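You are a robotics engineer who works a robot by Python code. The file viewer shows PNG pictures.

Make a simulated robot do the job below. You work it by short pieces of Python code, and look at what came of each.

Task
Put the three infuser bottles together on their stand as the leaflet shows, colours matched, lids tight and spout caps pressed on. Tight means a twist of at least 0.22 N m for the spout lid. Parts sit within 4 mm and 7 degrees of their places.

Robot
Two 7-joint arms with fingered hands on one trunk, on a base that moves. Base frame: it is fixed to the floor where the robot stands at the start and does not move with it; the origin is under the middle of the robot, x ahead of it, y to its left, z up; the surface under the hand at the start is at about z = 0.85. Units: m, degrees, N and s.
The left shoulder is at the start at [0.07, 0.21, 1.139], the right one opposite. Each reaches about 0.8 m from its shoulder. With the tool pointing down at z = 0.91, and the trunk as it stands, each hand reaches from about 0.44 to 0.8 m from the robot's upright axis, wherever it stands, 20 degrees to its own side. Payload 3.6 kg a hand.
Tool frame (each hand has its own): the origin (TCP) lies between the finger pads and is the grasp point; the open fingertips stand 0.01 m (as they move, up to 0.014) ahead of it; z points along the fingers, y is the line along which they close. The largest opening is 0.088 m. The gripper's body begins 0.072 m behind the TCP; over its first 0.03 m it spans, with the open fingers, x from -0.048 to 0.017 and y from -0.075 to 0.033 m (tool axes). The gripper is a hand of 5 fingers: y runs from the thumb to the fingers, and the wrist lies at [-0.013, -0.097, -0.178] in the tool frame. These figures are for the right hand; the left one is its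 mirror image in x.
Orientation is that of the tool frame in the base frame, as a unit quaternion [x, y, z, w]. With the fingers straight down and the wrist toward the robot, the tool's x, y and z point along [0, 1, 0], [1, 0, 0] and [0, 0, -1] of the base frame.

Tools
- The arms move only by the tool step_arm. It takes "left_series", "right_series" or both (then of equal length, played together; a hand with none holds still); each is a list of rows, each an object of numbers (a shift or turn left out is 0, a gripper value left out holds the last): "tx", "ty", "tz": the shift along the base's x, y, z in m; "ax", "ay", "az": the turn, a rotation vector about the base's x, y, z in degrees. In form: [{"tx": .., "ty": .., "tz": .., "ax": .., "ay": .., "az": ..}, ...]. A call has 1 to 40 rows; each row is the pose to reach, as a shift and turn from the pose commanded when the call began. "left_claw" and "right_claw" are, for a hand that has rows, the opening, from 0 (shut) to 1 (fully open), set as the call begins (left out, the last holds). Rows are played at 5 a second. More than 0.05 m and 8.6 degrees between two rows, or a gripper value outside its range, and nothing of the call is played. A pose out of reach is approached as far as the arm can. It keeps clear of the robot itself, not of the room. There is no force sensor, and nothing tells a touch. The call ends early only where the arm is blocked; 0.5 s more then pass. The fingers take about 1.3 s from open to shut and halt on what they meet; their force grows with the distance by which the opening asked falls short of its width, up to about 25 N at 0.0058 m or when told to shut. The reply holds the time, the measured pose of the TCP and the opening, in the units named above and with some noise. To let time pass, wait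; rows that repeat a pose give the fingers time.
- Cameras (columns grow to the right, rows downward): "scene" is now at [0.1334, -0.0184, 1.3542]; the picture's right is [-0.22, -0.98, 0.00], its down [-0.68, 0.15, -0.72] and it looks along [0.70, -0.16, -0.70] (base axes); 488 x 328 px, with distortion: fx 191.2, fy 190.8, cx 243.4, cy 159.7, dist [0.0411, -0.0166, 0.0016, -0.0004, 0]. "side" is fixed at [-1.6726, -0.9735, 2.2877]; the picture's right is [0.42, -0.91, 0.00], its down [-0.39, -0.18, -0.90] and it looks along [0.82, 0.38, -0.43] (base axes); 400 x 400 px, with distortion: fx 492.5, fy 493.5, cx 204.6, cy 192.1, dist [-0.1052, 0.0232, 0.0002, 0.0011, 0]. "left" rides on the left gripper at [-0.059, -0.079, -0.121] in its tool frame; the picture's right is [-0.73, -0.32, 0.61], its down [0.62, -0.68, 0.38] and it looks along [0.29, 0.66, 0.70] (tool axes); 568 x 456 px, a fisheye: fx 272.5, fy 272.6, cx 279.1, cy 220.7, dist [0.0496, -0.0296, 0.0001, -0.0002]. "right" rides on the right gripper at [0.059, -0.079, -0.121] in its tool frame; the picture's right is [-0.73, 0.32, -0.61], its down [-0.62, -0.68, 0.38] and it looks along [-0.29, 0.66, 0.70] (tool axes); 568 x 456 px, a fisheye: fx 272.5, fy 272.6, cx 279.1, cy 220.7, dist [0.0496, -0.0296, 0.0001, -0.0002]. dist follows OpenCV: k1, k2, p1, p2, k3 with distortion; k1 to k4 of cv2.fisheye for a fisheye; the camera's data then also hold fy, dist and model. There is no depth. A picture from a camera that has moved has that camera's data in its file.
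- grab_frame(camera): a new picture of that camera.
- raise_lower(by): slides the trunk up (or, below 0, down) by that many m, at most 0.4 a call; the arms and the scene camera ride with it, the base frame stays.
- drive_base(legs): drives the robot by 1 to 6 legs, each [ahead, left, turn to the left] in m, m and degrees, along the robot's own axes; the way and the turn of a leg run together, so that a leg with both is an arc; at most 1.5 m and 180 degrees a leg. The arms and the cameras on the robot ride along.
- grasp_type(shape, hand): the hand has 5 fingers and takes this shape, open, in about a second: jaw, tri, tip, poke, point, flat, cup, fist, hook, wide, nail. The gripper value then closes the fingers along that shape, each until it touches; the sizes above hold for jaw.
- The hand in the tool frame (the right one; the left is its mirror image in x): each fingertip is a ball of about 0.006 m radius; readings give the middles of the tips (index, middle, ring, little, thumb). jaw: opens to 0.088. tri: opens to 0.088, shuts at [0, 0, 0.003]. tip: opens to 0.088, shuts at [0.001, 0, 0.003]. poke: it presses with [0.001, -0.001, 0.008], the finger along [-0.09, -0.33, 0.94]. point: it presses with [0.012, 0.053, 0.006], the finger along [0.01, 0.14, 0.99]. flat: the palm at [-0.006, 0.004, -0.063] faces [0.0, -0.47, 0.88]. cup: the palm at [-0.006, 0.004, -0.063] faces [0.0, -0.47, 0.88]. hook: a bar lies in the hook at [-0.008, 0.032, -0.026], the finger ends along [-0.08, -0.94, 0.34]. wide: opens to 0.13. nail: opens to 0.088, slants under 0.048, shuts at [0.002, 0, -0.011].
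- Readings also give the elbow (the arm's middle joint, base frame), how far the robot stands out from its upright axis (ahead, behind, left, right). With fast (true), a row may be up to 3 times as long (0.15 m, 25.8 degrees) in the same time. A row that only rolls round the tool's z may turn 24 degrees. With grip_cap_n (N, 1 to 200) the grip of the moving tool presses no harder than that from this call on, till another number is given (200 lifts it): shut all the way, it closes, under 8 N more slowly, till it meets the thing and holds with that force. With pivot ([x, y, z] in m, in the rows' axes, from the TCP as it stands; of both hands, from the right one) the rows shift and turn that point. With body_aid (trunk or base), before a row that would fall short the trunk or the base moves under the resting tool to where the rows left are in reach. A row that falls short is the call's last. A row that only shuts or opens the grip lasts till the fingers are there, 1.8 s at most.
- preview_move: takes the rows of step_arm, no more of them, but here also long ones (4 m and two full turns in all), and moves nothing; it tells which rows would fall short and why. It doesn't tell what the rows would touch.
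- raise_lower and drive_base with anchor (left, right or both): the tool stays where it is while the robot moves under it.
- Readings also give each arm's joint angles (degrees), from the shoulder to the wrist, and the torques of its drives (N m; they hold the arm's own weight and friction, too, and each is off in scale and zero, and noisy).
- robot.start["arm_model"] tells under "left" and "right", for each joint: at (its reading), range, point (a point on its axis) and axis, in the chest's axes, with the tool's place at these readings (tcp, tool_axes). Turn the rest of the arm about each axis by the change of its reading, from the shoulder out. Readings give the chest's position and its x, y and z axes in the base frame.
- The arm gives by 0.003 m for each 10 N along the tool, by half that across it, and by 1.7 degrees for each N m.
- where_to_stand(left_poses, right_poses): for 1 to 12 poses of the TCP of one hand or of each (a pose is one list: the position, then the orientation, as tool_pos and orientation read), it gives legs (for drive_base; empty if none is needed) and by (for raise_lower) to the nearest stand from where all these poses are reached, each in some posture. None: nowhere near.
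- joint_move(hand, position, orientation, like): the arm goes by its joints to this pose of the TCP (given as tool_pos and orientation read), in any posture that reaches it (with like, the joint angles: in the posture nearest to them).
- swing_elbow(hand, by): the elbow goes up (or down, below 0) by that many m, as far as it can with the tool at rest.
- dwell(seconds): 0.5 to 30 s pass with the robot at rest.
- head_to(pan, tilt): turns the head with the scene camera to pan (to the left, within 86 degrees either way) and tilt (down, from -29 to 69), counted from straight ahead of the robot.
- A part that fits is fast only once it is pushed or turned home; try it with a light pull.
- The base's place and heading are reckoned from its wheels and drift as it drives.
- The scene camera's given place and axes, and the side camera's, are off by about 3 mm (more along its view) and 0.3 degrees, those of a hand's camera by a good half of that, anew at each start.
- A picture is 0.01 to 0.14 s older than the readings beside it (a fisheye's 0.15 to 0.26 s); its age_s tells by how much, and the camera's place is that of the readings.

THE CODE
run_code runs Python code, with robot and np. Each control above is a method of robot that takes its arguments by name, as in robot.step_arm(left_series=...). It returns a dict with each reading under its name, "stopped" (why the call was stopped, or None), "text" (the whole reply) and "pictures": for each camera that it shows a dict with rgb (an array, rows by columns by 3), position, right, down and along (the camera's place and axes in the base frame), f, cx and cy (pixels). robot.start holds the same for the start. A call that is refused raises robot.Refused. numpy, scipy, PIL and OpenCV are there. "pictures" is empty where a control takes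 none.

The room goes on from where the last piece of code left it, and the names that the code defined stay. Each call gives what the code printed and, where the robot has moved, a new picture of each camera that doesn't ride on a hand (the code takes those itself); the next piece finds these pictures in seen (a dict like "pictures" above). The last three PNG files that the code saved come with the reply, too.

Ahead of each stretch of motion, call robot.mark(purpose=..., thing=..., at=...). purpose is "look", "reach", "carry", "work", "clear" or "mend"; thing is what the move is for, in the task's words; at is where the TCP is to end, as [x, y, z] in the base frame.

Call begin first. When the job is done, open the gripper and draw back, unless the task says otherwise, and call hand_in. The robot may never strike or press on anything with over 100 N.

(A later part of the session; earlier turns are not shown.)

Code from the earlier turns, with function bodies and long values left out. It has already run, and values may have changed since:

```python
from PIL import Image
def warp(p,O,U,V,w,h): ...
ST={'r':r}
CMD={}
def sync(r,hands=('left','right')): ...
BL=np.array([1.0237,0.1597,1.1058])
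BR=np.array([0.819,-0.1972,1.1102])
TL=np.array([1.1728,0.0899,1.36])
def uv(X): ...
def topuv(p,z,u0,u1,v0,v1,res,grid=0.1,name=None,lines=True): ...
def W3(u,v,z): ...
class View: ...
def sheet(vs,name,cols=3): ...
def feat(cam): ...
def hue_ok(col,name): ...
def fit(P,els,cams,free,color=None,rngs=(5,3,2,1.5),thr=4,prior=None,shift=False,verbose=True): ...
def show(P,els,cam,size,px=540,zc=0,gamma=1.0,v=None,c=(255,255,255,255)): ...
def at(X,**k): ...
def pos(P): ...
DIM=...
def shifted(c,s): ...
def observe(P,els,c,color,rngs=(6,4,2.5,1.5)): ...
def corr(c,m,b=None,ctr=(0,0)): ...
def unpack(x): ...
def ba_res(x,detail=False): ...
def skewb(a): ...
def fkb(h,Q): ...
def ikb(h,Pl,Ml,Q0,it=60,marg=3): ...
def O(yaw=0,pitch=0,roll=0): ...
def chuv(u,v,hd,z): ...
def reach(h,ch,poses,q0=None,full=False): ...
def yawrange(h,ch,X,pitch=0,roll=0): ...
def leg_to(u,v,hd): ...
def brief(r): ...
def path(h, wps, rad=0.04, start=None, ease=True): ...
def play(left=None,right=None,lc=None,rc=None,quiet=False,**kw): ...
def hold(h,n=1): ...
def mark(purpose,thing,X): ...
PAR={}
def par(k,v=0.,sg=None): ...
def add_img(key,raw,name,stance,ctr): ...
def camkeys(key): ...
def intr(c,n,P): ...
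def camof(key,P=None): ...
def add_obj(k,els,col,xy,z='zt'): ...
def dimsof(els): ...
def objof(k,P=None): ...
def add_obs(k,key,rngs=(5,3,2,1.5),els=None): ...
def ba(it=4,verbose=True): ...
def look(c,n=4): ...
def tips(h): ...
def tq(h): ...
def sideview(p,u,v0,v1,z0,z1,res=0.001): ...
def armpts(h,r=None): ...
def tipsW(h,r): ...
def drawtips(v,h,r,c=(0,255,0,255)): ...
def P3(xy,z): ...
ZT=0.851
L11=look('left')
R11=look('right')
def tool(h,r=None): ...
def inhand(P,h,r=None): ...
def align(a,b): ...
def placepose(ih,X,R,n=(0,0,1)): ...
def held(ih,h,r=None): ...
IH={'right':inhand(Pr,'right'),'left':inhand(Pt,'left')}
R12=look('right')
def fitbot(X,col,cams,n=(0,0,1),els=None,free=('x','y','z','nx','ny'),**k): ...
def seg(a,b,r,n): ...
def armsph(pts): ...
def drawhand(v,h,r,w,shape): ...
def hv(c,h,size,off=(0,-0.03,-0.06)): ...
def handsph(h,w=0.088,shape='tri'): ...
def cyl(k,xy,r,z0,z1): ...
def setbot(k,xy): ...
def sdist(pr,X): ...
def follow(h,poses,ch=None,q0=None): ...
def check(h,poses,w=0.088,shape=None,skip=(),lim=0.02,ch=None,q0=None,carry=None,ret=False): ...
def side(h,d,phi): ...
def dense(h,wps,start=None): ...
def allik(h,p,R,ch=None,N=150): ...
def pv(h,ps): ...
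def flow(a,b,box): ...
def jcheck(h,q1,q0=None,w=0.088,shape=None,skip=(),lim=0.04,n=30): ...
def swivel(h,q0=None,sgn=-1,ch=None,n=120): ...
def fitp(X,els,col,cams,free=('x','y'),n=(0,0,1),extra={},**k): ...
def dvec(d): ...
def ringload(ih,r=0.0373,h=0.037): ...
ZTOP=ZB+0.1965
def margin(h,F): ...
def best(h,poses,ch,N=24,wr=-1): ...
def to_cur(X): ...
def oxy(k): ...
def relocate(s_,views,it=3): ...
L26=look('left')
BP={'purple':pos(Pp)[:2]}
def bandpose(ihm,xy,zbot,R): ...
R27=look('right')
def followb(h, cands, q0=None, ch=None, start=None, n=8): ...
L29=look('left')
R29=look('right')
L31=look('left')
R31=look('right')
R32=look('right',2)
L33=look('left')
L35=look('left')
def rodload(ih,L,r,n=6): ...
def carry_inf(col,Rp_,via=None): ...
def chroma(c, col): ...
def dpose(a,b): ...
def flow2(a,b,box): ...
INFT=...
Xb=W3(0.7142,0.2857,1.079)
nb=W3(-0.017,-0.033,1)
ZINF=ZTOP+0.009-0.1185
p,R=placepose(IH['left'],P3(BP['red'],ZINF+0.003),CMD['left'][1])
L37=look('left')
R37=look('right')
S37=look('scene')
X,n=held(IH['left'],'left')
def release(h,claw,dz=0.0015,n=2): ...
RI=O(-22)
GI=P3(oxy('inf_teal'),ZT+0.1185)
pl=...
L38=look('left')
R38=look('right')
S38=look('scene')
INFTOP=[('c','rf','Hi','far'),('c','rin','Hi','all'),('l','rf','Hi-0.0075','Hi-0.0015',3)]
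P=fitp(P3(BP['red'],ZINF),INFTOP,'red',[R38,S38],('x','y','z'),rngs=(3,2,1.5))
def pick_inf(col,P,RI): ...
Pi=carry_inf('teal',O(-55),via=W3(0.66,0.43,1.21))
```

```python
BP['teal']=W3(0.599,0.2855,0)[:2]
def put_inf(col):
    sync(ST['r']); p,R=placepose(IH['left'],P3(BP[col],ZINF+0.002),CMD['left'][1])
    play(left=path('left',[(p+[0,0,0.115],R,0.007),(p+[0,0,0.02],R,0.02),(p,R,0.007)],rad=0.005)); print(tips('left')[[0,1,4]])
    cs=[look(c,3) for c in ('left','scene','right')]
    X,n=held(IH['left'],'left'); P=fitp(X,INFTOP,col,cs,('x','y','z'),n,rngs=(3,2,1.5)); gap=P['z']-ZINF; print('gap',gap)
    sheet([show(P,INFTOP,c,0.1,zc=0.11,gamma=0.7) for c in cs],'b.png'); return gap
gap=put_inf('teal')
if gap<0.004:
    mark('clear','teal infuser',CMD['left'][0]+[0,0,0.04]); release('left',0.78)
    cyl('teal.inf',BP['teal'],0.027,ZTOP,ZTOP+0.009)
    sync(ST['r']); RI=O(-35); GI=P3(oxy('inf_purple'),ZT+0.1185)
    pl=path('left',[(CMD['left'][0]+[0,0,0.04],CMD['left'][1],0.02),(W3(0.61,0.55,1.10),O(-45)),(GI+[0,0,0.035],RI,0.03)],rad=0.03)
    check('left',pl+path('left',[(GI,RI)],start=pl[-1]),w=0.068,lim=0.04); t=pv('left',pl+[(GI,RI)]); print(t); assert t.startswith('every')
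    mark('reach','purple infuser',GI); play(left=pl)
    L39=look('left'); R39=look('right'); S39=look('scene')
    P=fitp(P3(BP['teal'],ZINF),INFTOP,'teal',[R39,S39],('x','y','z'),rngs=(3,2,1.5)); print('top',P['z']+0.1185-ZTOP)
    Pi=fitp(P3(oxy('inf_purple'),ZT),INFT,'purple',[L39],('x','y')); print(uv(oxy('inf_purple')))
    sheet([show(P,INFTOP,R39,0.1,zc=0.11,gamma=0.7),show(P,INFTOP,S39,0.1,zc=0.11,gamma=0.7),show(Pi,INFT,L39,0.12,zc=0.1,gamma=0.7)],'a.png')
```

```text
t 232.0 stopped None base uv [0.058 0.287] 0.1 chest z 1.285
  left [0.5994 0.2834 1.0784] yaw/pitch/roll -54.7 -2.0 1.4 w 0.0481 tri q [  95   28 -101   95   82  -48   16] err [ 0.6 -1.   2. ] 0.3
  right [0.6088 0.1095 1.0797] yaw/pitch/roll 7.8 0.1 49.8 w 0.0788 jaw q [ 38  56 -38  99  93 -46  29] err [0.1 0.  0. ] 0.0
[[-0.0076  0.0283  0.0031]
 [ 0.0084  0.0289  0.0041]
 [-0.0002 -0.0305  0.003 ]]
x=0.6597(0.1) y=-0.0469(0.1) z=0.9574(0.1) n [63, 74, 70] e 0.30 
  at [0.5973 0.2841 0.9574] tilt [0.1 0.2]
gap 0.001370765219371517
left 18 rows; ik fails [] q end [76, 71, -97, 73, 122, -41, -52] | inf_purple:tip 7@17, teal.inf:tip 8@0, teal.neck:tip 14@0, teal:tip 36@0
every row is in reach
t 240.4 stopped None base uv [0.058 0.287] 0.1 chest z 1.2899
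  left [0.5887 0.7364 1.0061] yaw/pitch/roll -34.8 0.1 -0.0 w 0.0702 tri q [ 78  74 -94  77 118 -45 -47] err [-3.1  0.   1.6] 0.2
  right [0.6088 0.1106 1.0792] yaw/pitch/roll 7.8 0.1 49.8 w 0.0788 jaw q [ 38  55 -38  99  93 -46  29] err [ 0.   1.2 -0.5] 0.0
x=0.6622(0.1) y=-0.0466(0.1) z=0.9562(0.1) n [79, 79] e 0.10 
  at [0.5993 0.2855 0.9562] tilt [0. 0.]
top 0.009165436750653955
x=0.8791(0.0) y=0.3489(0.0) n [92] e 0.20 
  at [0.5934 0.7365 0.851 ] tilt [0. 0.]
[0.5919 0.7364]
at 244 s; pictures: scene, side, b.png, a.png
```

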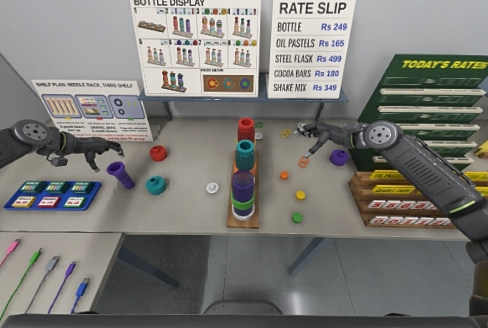

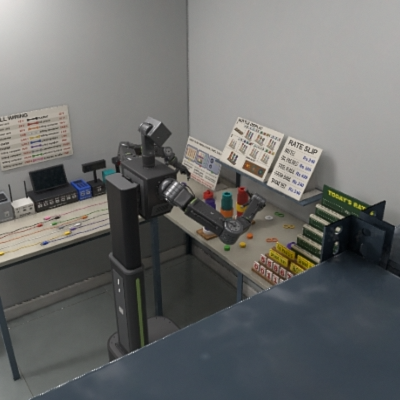

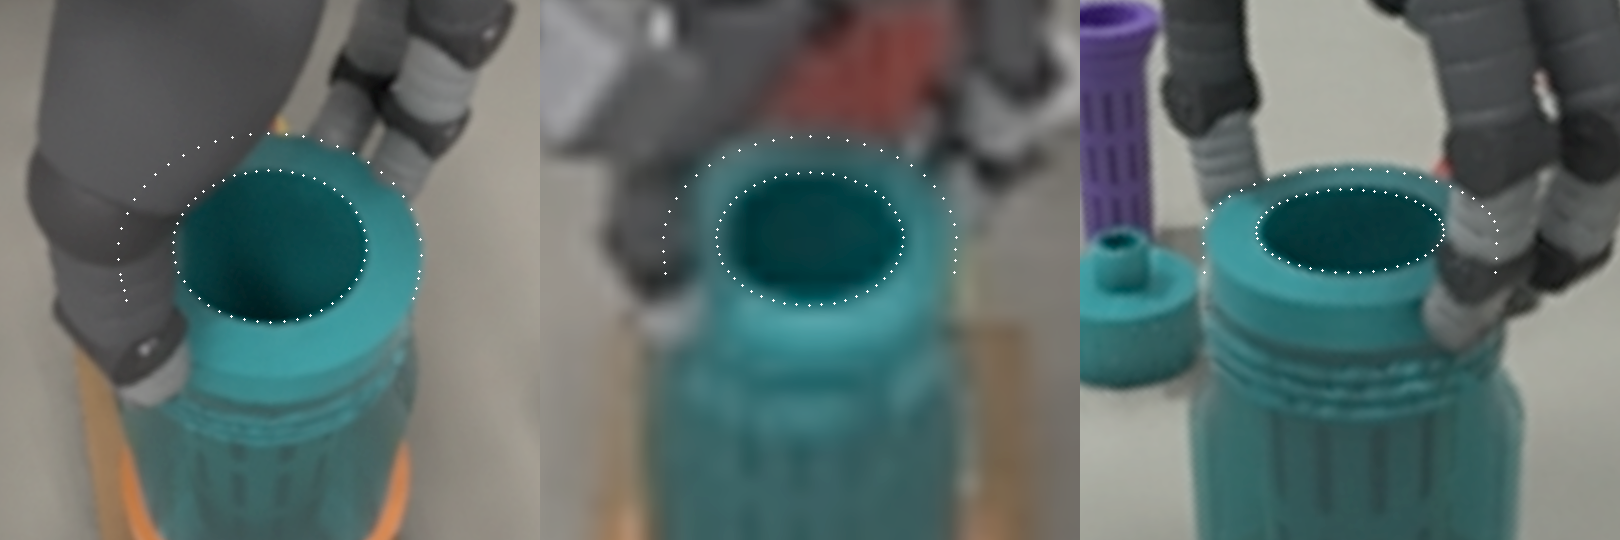

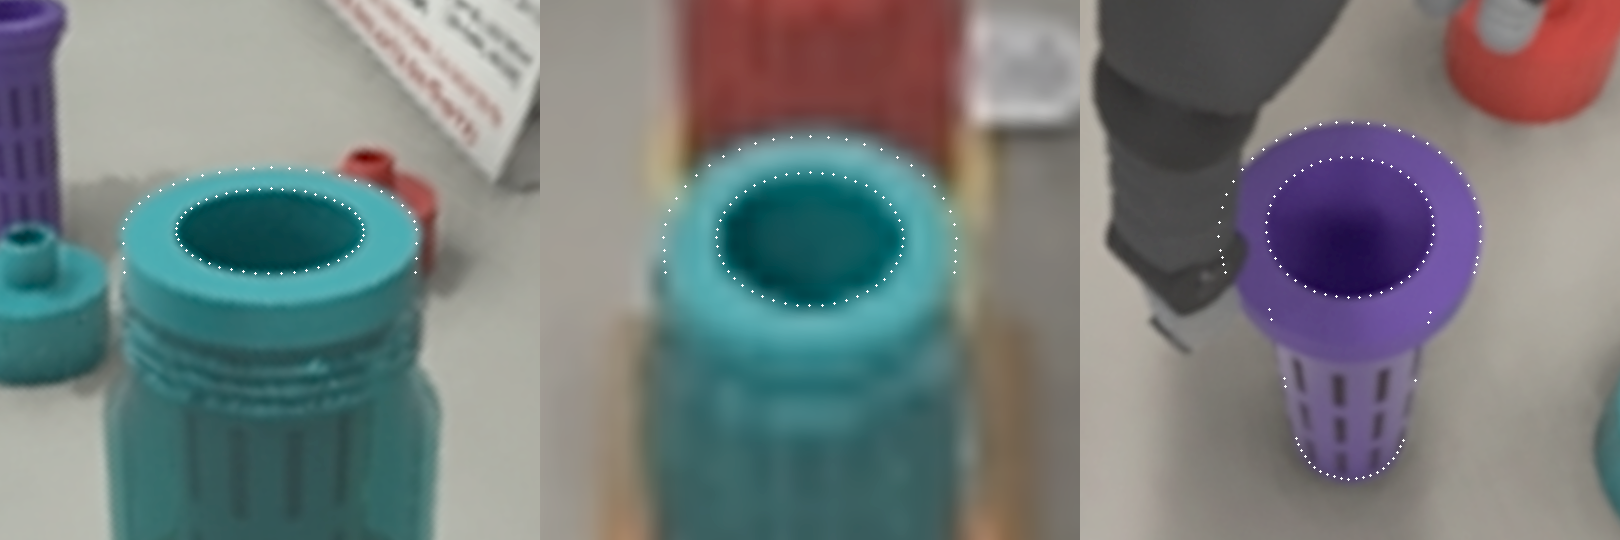

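```python
Pi=pick_inf('purple',Pi,RI)
assert abs(IH['left'][1][2])>0.99
Pi=carry_inf('purple',O(-70),via=W3(0.54,0.50,1.21))
```

```text
t 248.3 stopped None base uv [0.058 0.287] 0.1 chest z 1.2899
  left [0.596  0.7366 0.968 ] yaw/pitch/roll -34.8 -0.0 0.0 w 0.0667 tri q [ 72  70 -93  72 121 -41 -52] err [ 2.6  0.  -1. ] 0.2
  right [0.6089 0.1106 1.0791] yaw/pitch/roll 7.8 0.1 49.8 w 0.0788 jaw q [ 38  55 -38  99  93 -46  29] err [ 0.1 -0.  -0.1] 0.0
[[-0.0076  0.0306  0.0028]
 [ 0.0071  0.0306  0.0022]
 [-0.0002 -0.0303  0.0015]]
x=0.8788(0.1) y=0.3513(0.2) z=0.8514(0.2) nx=0.0011(1.1) ny=-0.0301(1.3) n [80] e 0.18 
  at [0.5919 0.7385 0.8514] tilt [ 0.9 -1.5]
(array([-0.0005, -0.0048,  0.1167]), array([-0.0125,  0.0296, -0.9995]))
left 19 rows; ik fails [] q end [101, 38, -88, 116, 96, -56, 10] | purple.neck:load 6@18
every row is in reach
t 258.3 stopped None base uv [0.058 0.287] 0.1 chest z 1.2884
  left [0.4867 0.2898 1.1942] yaw/pitch/roll -70.4 1.4 -1.0 w 0.0471 tri q [104  39 -91 117  99 -54   9] err [ 0.3  0.7 -0. ] 0.6
  right [0.6091 0.1087 1.0797] yaw/pitch/roll 7.8 0.1 49.8 w 0.0788 jaw q [ 38  55 -38  99  93 -46  29] err [ 0.3 -1.9  0.6] 0.0
[[-0.0076  0.0306  0.0028]
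 [ 0.0071  0.0306  0.0022]
 [-0.0006 -0.0298  0.0016]]
x=0.5612(0.2) y=0.0122(0.3) z=1.0759(0.1) nx=0.0233(1.8) ny=-0.0020(2.5) n [82, 107, 23] e 0.27 
  at [0.4825 0.287  1.0759] tilt [1.2 0.6]
(array([-0.0028, -0.0015,  0.1184]), array([ 0.0052,  0.0216, -0.9998])) bottle [0.4841 0.2898]
at 262 s; pictures: scene, side, b.png, a.png
```

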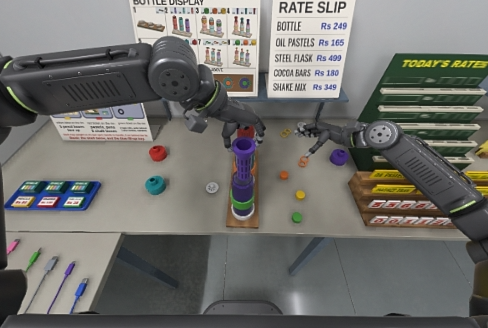

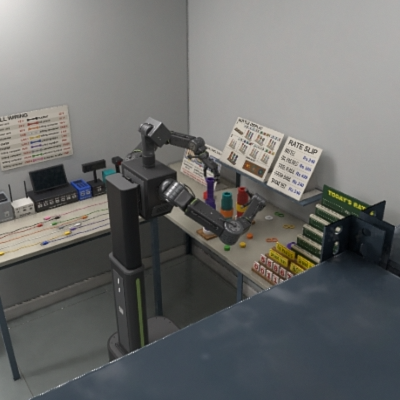

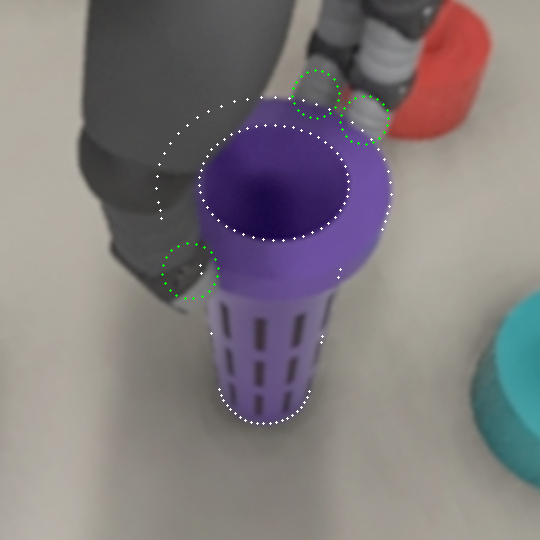

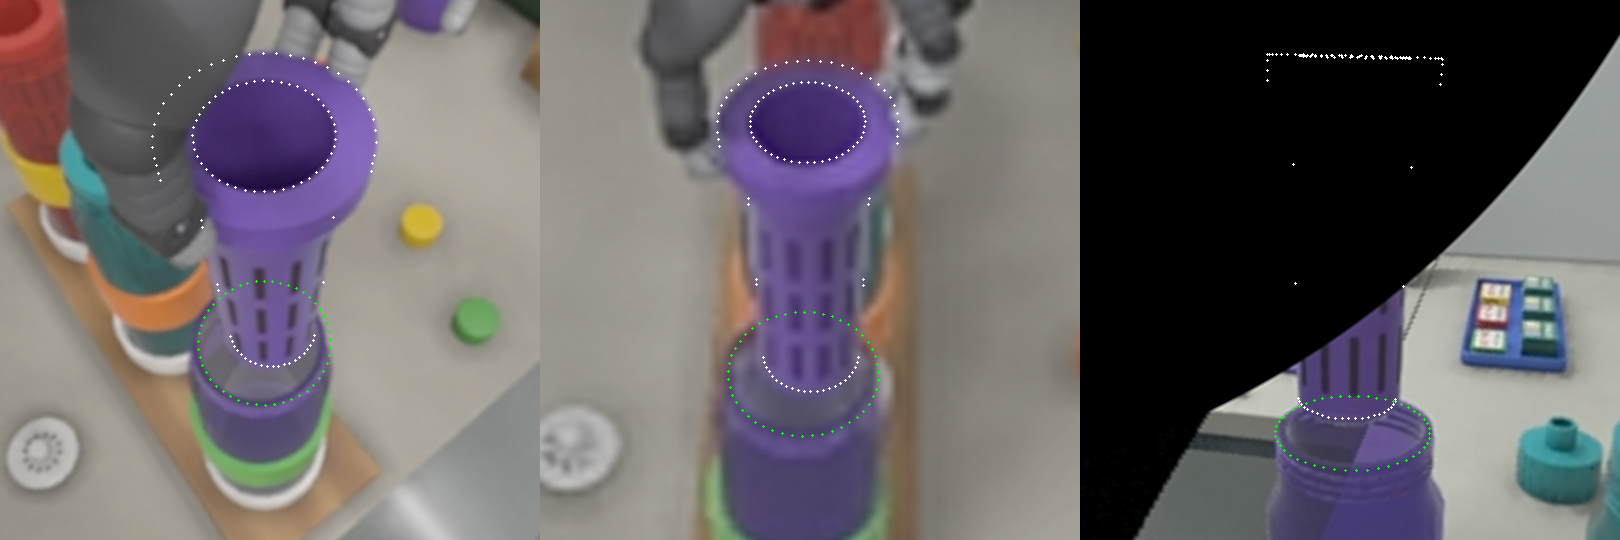

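```python
BP['purple']=W3(0.4841,0.2906,0)[:2]
gap=put_inf('purple')
X=P3(oxy('str1'),ZT+0.01); X2=P3(oxy('str2'),ZT+0.01); X3=P3(oxy('str3'),ZT+0.01)
sheet([View(L33,X,0.07,540),View(L35,X2,0.07,540),View(L29,X2,0.07,540),View(R29,X3,0.07,540),View(R27,X,0.07,540),View(L11,X,0.07,540)],'a.png')
```

```text
t 266.1 stopped None base uv [0.058 0.287] 0.1 chest z 1.2891
  left [0.4851 0.2924 1.0763] yaw/pitch/roll -70.4 1.5 0.7 w 0.0465 tri q [  92   39 -100  120   78  -44   14] err [-0.6  0.1 -0.1] 0.5
  right [0.6091 0.1088 1.0798] yaw/pitch/roll 7.8 0.1 49.8 w 0.0788 jaw q [ 38  55 -38  99  93 -46  29] err [-0.   0.1  0.1] 0.0
[[-0.0076  0.0306  0.0028]
 [ 0.0071  0.0306  0.0022]
 [-0.0006 -0.0298  0.0017]]
x=0.5646(0.1) y=0.0144(0.1) z=0.9595(0.1) n [65, 73, 34] e 0.25 
  at [0.4843 0.2906 0.9595] tilt [-0.5  0.2]
gap 0.0034962772508495554
at 269 s; pictures: scene, side, b.png, a.png
```

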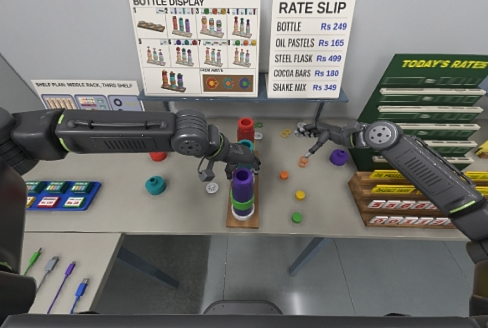

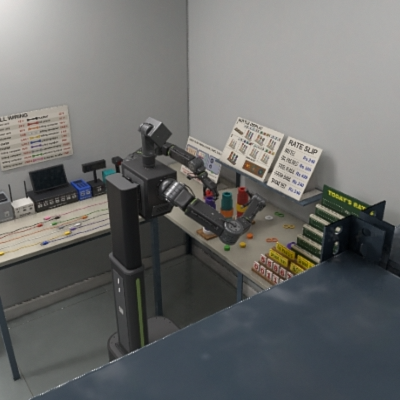

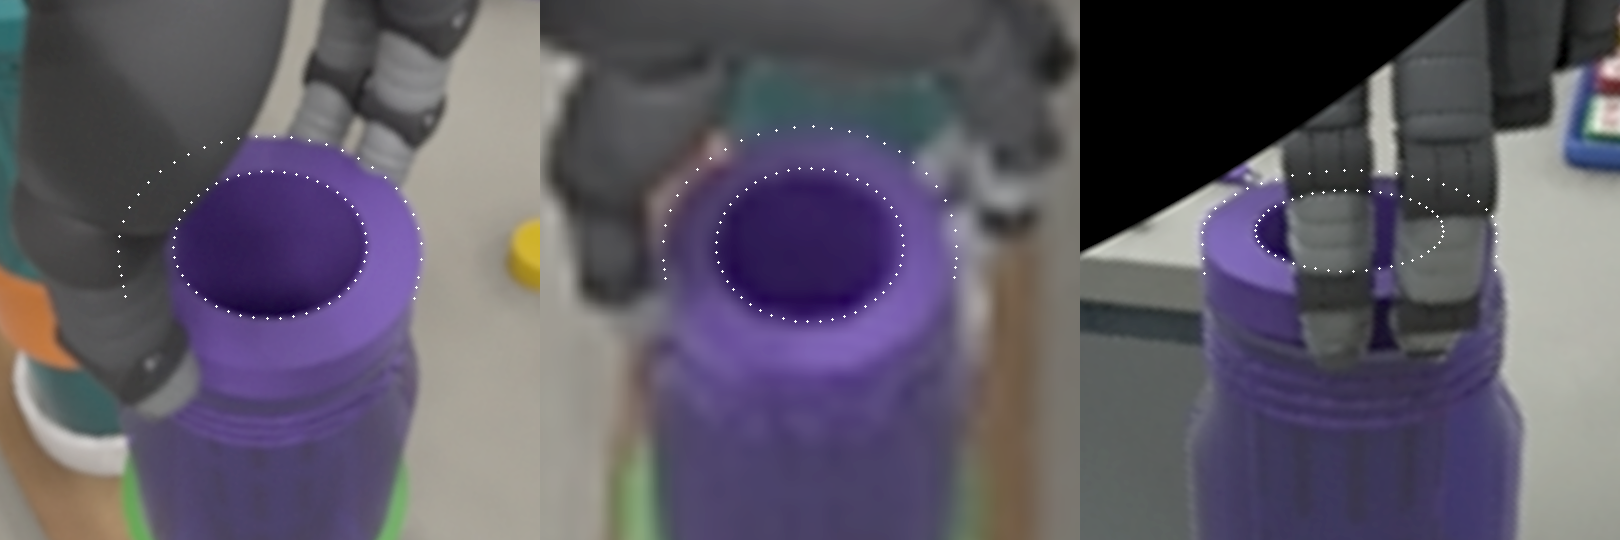

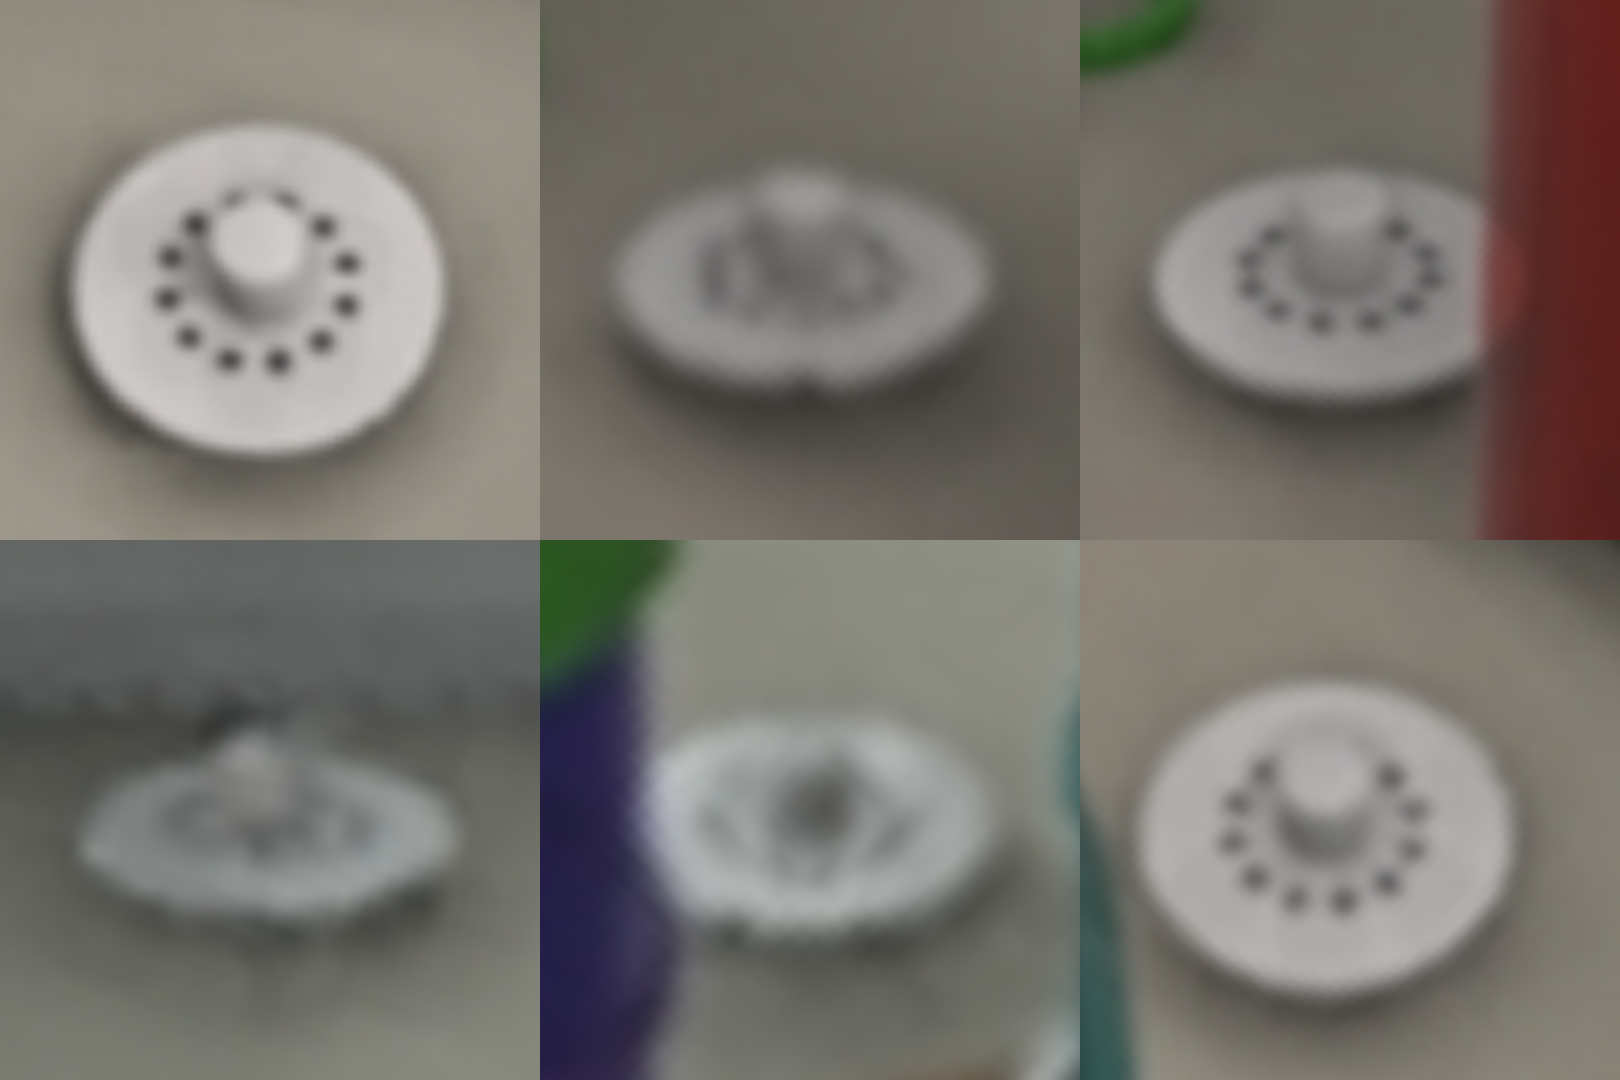

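```python
mark('clear','purple infuser',CMD['left'][0]+[0,0,0.04]); release('left',0.78,0.0028)
cyl('purple.inf',BP['purple'],0.027,ZTOP,ZTOP+0.009)
sync(ST['r']); RS=O(-60); GS=P3(oxy('str1'),ZT+0.018)
pl=path('left',[(CMD['left'][0]+[0,0,0.035],CMD['left'][1],0.02),(P3(oxy('str1'),1.10)+W3(-0.02,0.02,0),O(-62)),(GS+[0,0,0.045],RS,0.035)],rad=0.03)
check('left',pl+path('left',[(GS,RS)],start=pl[-1]),w=0.068,lim=0.04); t=pv('left',pl+[(GS,RS)]); print(t); assert t.startswith('every')
mark('reach','strainer',GS); play(left=pl)
r=robot.grasp_type(shape='tip',hand='left'); ST['r']=r; print(tips('left'))
L40=look('left'); R40=look('right'); S40=look('scene')
P=fitp(P3(BP['purple'],ZINF),INFTOP,'purple',[R40,S40],('x','y','z'),rngs=(3,2,1.5)); print('top',P['z']+0.1185-ZTOP)
c=camof('R10')
sheet([topuv(c,ZT+0.003,0.68,0.78,-0.02,0.08,0.0002,0.01,lines=False),topuv(c,ZT+0.003,0.92,1.02,0.18,0.28,0.0002,0.01,lines=False),topuv(R12,ZT+0.003,0.86,0.96,0.03,0.13,0.0002,0.01,lines=False),
 topuv(R32,ZT+0.003,0.68,0.78,-0.02,0.08,0.0002,0.01,lines=False),topuv(L29,ZT+0.003,0.92,1.02,0.18,0.28,0.0002,0.01,lines=False),topuv(R29,ZT+0.003,0.86,0.96,0.03,0.13,0.0002,0.01,lines=False)],'a.png')
O_=BL+0.48*(BR-BL)+0.32*(TL-BL)
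sheet([Image.fromarray(warp(cc,O_,(BR-BL)/1600*0.55,(BL-TL)/1200*0.55,1600,640)) for cc in (R11,R31)],'b.png',1)
```

```text
left 15 rows; ik fails [] q end [70, 40, -105, 84, 90, -25, -21] | purple.inf:tip 9@0, table:tip 9@14, str1:thumb 10@14, purple.neck:tip 13@0, board:finger 17@14, teal.soc:finger 33@14, teal.band:finger 34@11, purple:tip 36@0, teal.ridge:finger 37@11
every row is in reach
t 274.6 stopped None base uv [0.058 0.287] 0.1 chest z 1.2878
  left [0.5808 0.4104 0.9125] yaw/pitch/roll -60.0 -0.0 0.0 w 0.0679 tri q [  76   44 -106   92   88  -29  -15] err [ 1.2 -0.8 -1.5] 0.0
  right [0.6091 0.1091 1.0798] yaw/pitch/roll 7.8 0.1 49.8 w 0.0788 jaw q [ 38  55 -38  99  93 -46  29] err [-0.1  0.3  0.2] 0.0
[[-0.0005  0.0495  0.0016]
 [ 0.0071 -0.0011 -0.0349]
 [ 0.0219 -0.0048 -0.047 ]
 [ 0.03   -0.0069 -0.052 ]
 [ 0.0005 -0.0496  0.0011]]
x=0.5632(0.0) y=0.0151(0.1) z=0.9565(0.0) n [80, 79] e 0.07 
  at [0.4828 0.2905 0.9565] tilt [0. 0.]
top 0.009455105472143233
at 279 s; pictures: scene, side, a.png, b.png
```

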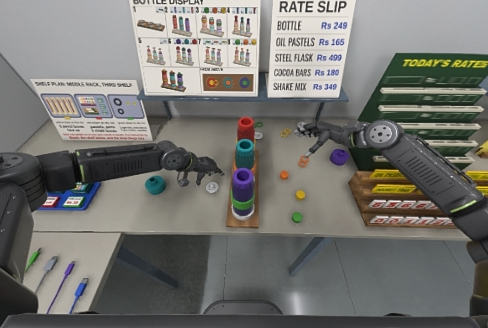

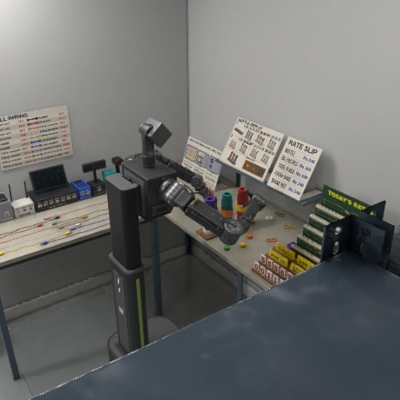

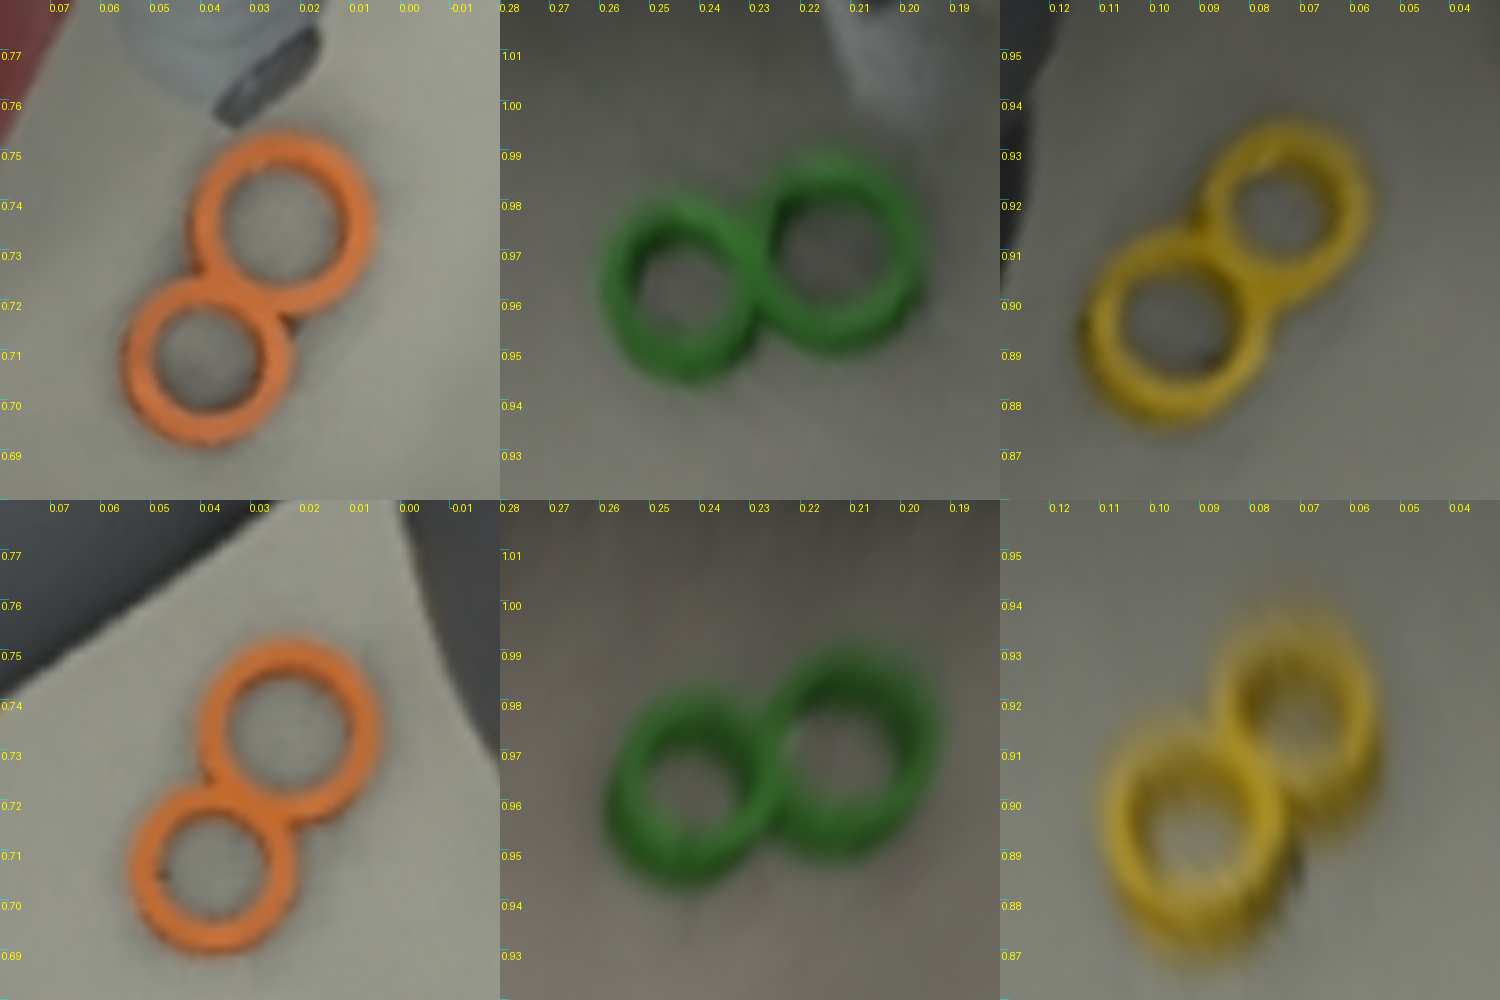

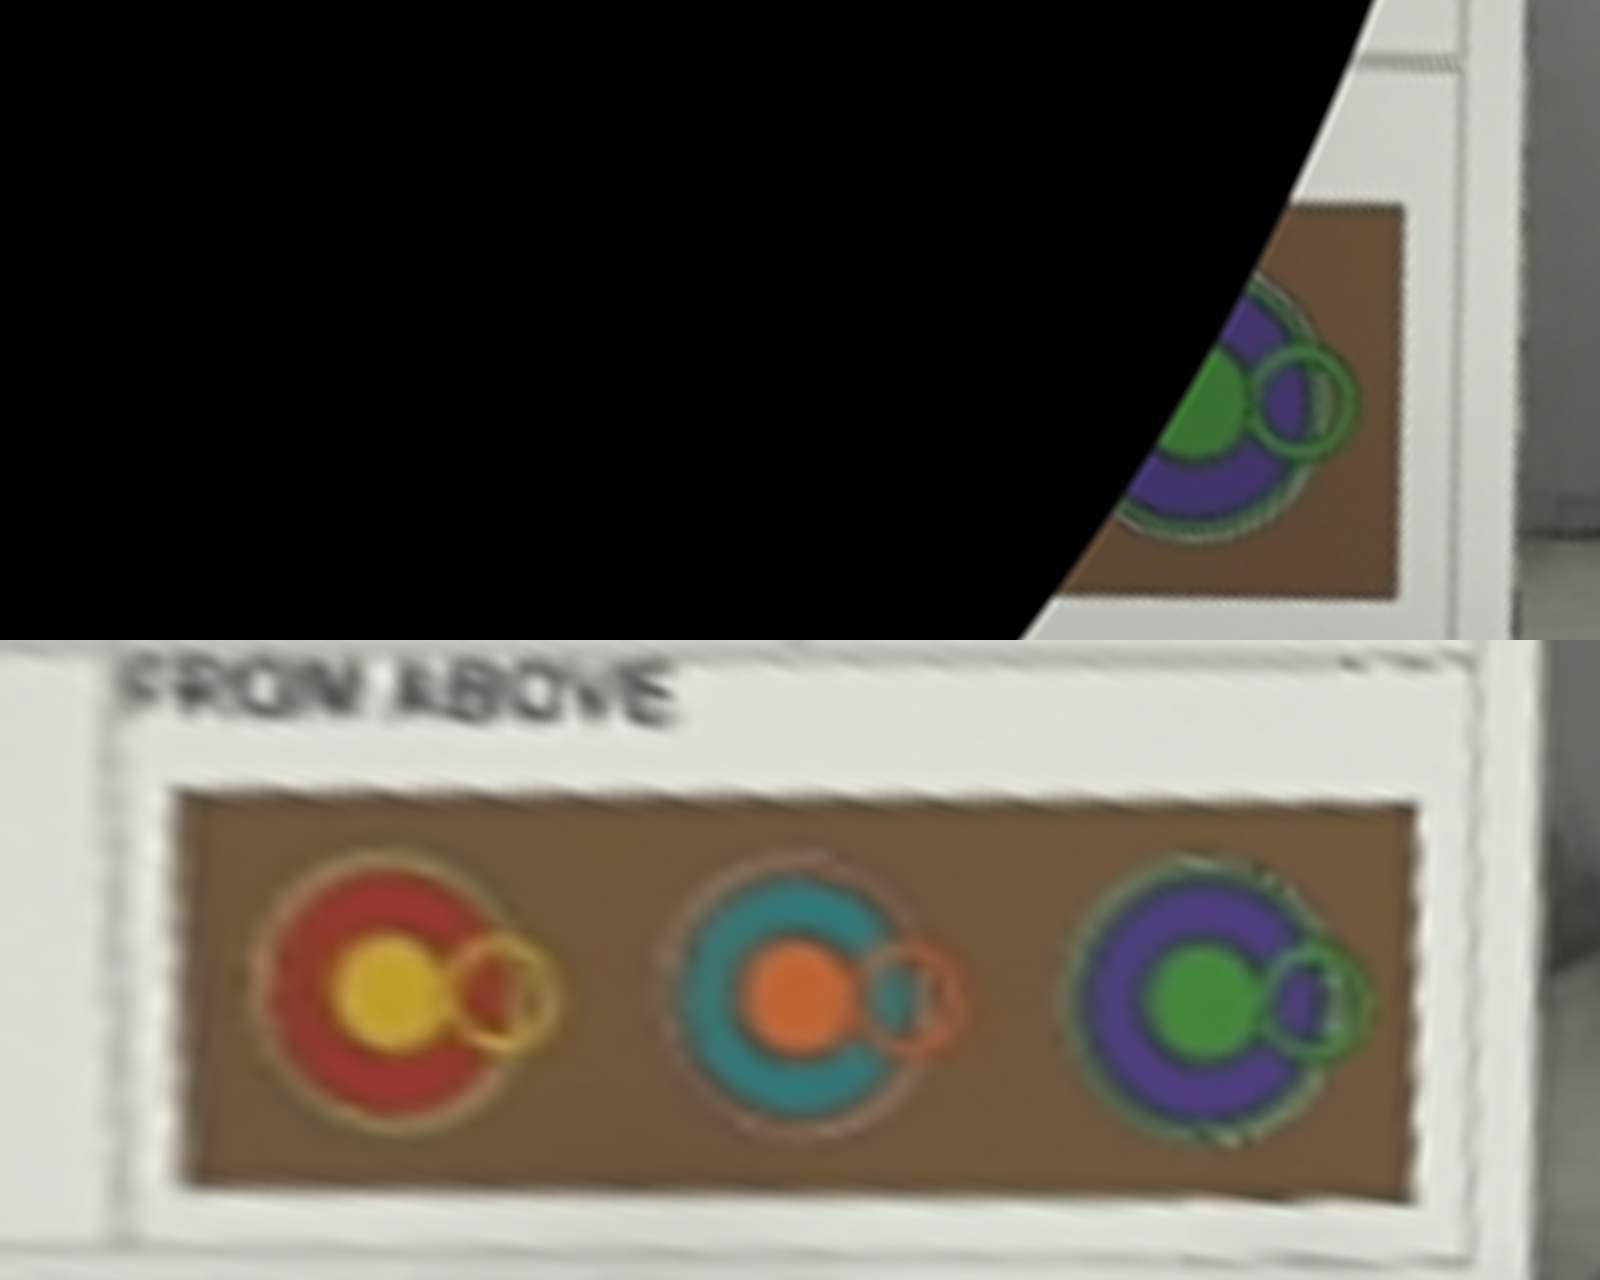

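```python
DIM.update(rk=0.006,hk=0.019,ts=0.009,tl=0.003)
STR2=[('c','rs','ts','far'),('c','rs','ts-tl','near'),('c','rk','hk','near',0.2)]
P=fitp(P3(oxy('str1'),ZT),STR2[:2],'white',[L40,L33,L31,S40,L26,R27],('x','y','ts','tl','rs'),shift=1.0,rngs=(3,2,1.5))
Ps=fitp(pos(P),STR2[:2],'white',[L40],('x','y'),extra={k:P[k] for k in ('ts','tl','rs')},rngs=(3,2,1.5))
P2=fitp(pos(P),STR2[:2],'white',[L33],('x','y'),extra={k:P[k] for k in ('ts','tl','rs')},rngs=(3,2,1.5))
sheet([show(Ps,STR2,L40,0.06,zc=0.01).circ(pos(Ps)+[0,0,0.019],0.006,c=(255,0,0,255),N=16).circ(pos(Ps)+[0,0,Ps['ts']],0.006,c=(0,0,255,255),N=16),View(L40,pos(Ps)+[0,0,0.01],0.06,540),show(P2,STR2,L33,0.06,zc=0.01).circ(pos(P2)+[0,0,0.019],0.006,c=(255,0,0,255),N=16)],'a.png')
```

```text
x=0.7081(0.2) y=0.0727(0.2) ts=0.0085(0.4) tl=0.0013(0.2) rs=0.0238(0.0) n [48, 48, 48, 48, 45, 48] e 0.07 [[-0.0, -0.5], [-0.5, 0.3], [-0.1, -0.8], [-0.0, 0.1], [0.4, 0.4], [-0.2, -0.3]]
  at [0.5805 0.412  0.851 ] tilt [0. 0.]
x=0.7079(0.0) y=0.0724(0.0) n [48] e 0.07 
  at [0.5805 0.4116 0.851 ] tilt [0. 0.]
x=0.7087(0.0) y=0.0727(0.1) n [48] e 0.05 
  at [0.581  0.4123 0.851 ] tilt [0. 0.]
at 279 s; pictures: a.png
```

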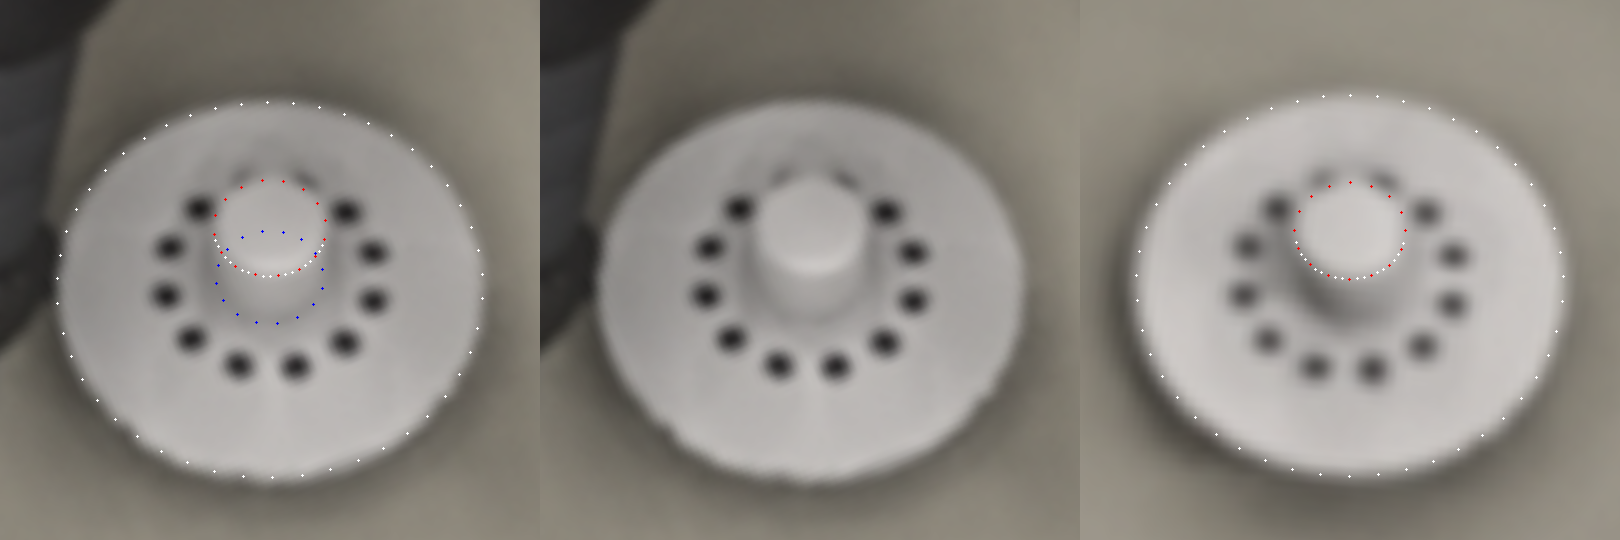

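```python
DIM.update(ts=0.0085,tl=0.0013,rs=0.0238,hk=0.0195)
for k in ('ts','rs'): PAR['d.'+k]=DIM[k]
sync(ST['r']); GS=P3(pos(Ps),ZT+0.0195)
play(left=path('left',[(GS+[0,0,0.018],RS,0.008),(GS,RS,0.005)],rad=0.005),lc=0.3); print(tips('left')[[0,4]])
c0=look('left',2)
play(left=hold('left',3),lc=0,grip_cap_n=6); print(tips('left')[[0,4]])
c1=look('left',2)
sheet([drawtips(View(c,pos(Ps)+[0,0,0.015],0.08,540,gamma=0.8),'left',c['st']) for c in (c0,c1)]+[drawtips(View(look('right',2),pos(Ps)+[0,0,0.015],0.08,540,gamma=0.8),'left',c1['st'])],'a.png')
```

```text
t 283.3 stopped None base uv [0.058 0.287] 0.1 chest z 1.2878
  left [0.5793 0.4125 0.8714] yaw/pitch/roll -60.0 -0.0 0.0 w 0.0278 tip q [  70   41 -105   86   88  -26  -20] err [-1.3  0.9  0.9] 0.0
  right [0.6091 0.1091 1.0798] yaw/pitch/roll 7.8 0.1 49.8 w 0.0788 jaw q [ 38  55 -38  99  93 -46  29] err [-0.1 -0.   0. ] 0.0
[[-0.0006  0.0189  0.0024]
 [-0.0001 -0.0206  0.0021]]
t 286.3 stopped None base uv [0.058 0.287] 0.1 chest z 1.2878
  left [0.5794 0.4125 0.8714] yaw/pitch/roll -60.0 -0.0 0.0 w 0.008 tip q [  70   41 -105   86   88  -26  -20] err [-1.1  0.9  0.9] 0.0
  right [0.6091 0.109  1.0798] yaw/pitch/roll 7.8 0.1 49.8 w 0.0788 jaw q [ 38  55 -38  99  93 -46  29] err [-0.  -0.1  0. ] 0.0
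[[-0.0009  0.0095  0.0033]
 [ 0.0008 -0.0093  0.0019]]
at 288 s; pictures: scene, side, a.png
```

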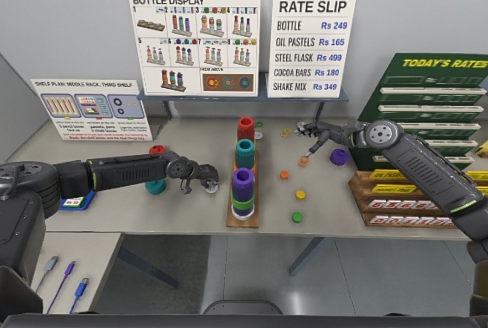

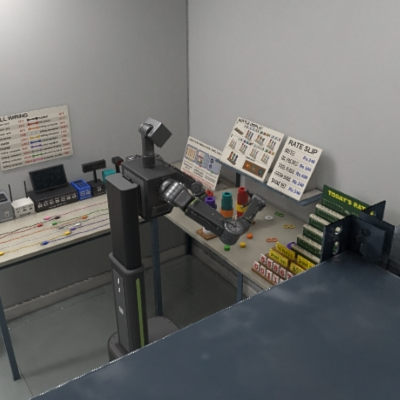

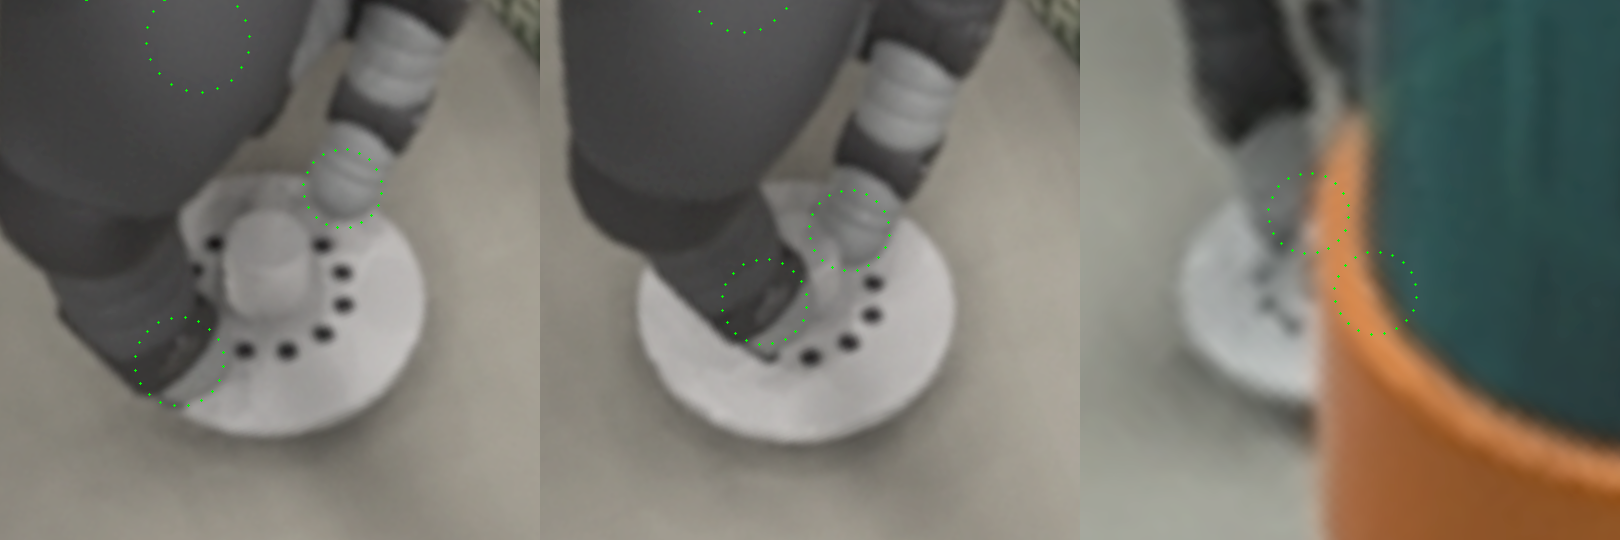

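```python
mark('carry','strainer',P3(BP['purple'],ZTOP+0.022))
sync(ST['r']); p0=CMD['left'][0].copy()
play(left=path('left',[(p0+[0,0,0.04],RS,0.012)])); print(tips('left')[[0,4]])
c=look('left',3); s_=look('scene',3)
X=P3(pos(Ps),ZT+0.04)
P=fitp(X,STR2[:2],None,[c,s_],('x','y','z','nx','ny'),rngs=(6,4,3,2,1.5)); IH['left']=inhand(P,'left'); print(IH['left'])
sheet([show(P,STR2,q,0.08,zc=0.01,gamma=0.8) for q in (c,s_,look('right',2))],'a.png')
```

```text
t 289.7 stopped None base uv [0.058 0.287] 0.1 chest z 1.2875
  left [0.5803 0.4136 0.9106] yaw/pitch/roll -60.0 -0.0 0.0 w 0.0065 tip q [  76   44 -106   92   88  -28  -15] err [ 0.9  1.1 -0.8] 0.0
  right [0.6091 0.1091 1.0797] yaw/pitch/roll 7.8 0.1 49.8 w 0.0788 jaw q [ 38  55 -38  99  93 -46  29] err [ 0.   0.1 -0.1] 0.0
[[-0.0009  0.0095  0.0033]
 [-0.0008 -0.0099  0.0029]]
x=0.7093(0.5) y=0.0733(0.5) z=0.8900(0.8) nx=-0.0974(36.3) ny=0.1200(29.4) n [38, 47] e 0.40 
  at [0.5812 0.413  0.89  ] tilt [-8.1  3.2]
(array([0.0006, 0.0009, 0.0206]), array([-0.0953, -0.1194, -0.9883]))
at 293 s; pictures: scene, side, a.png
```

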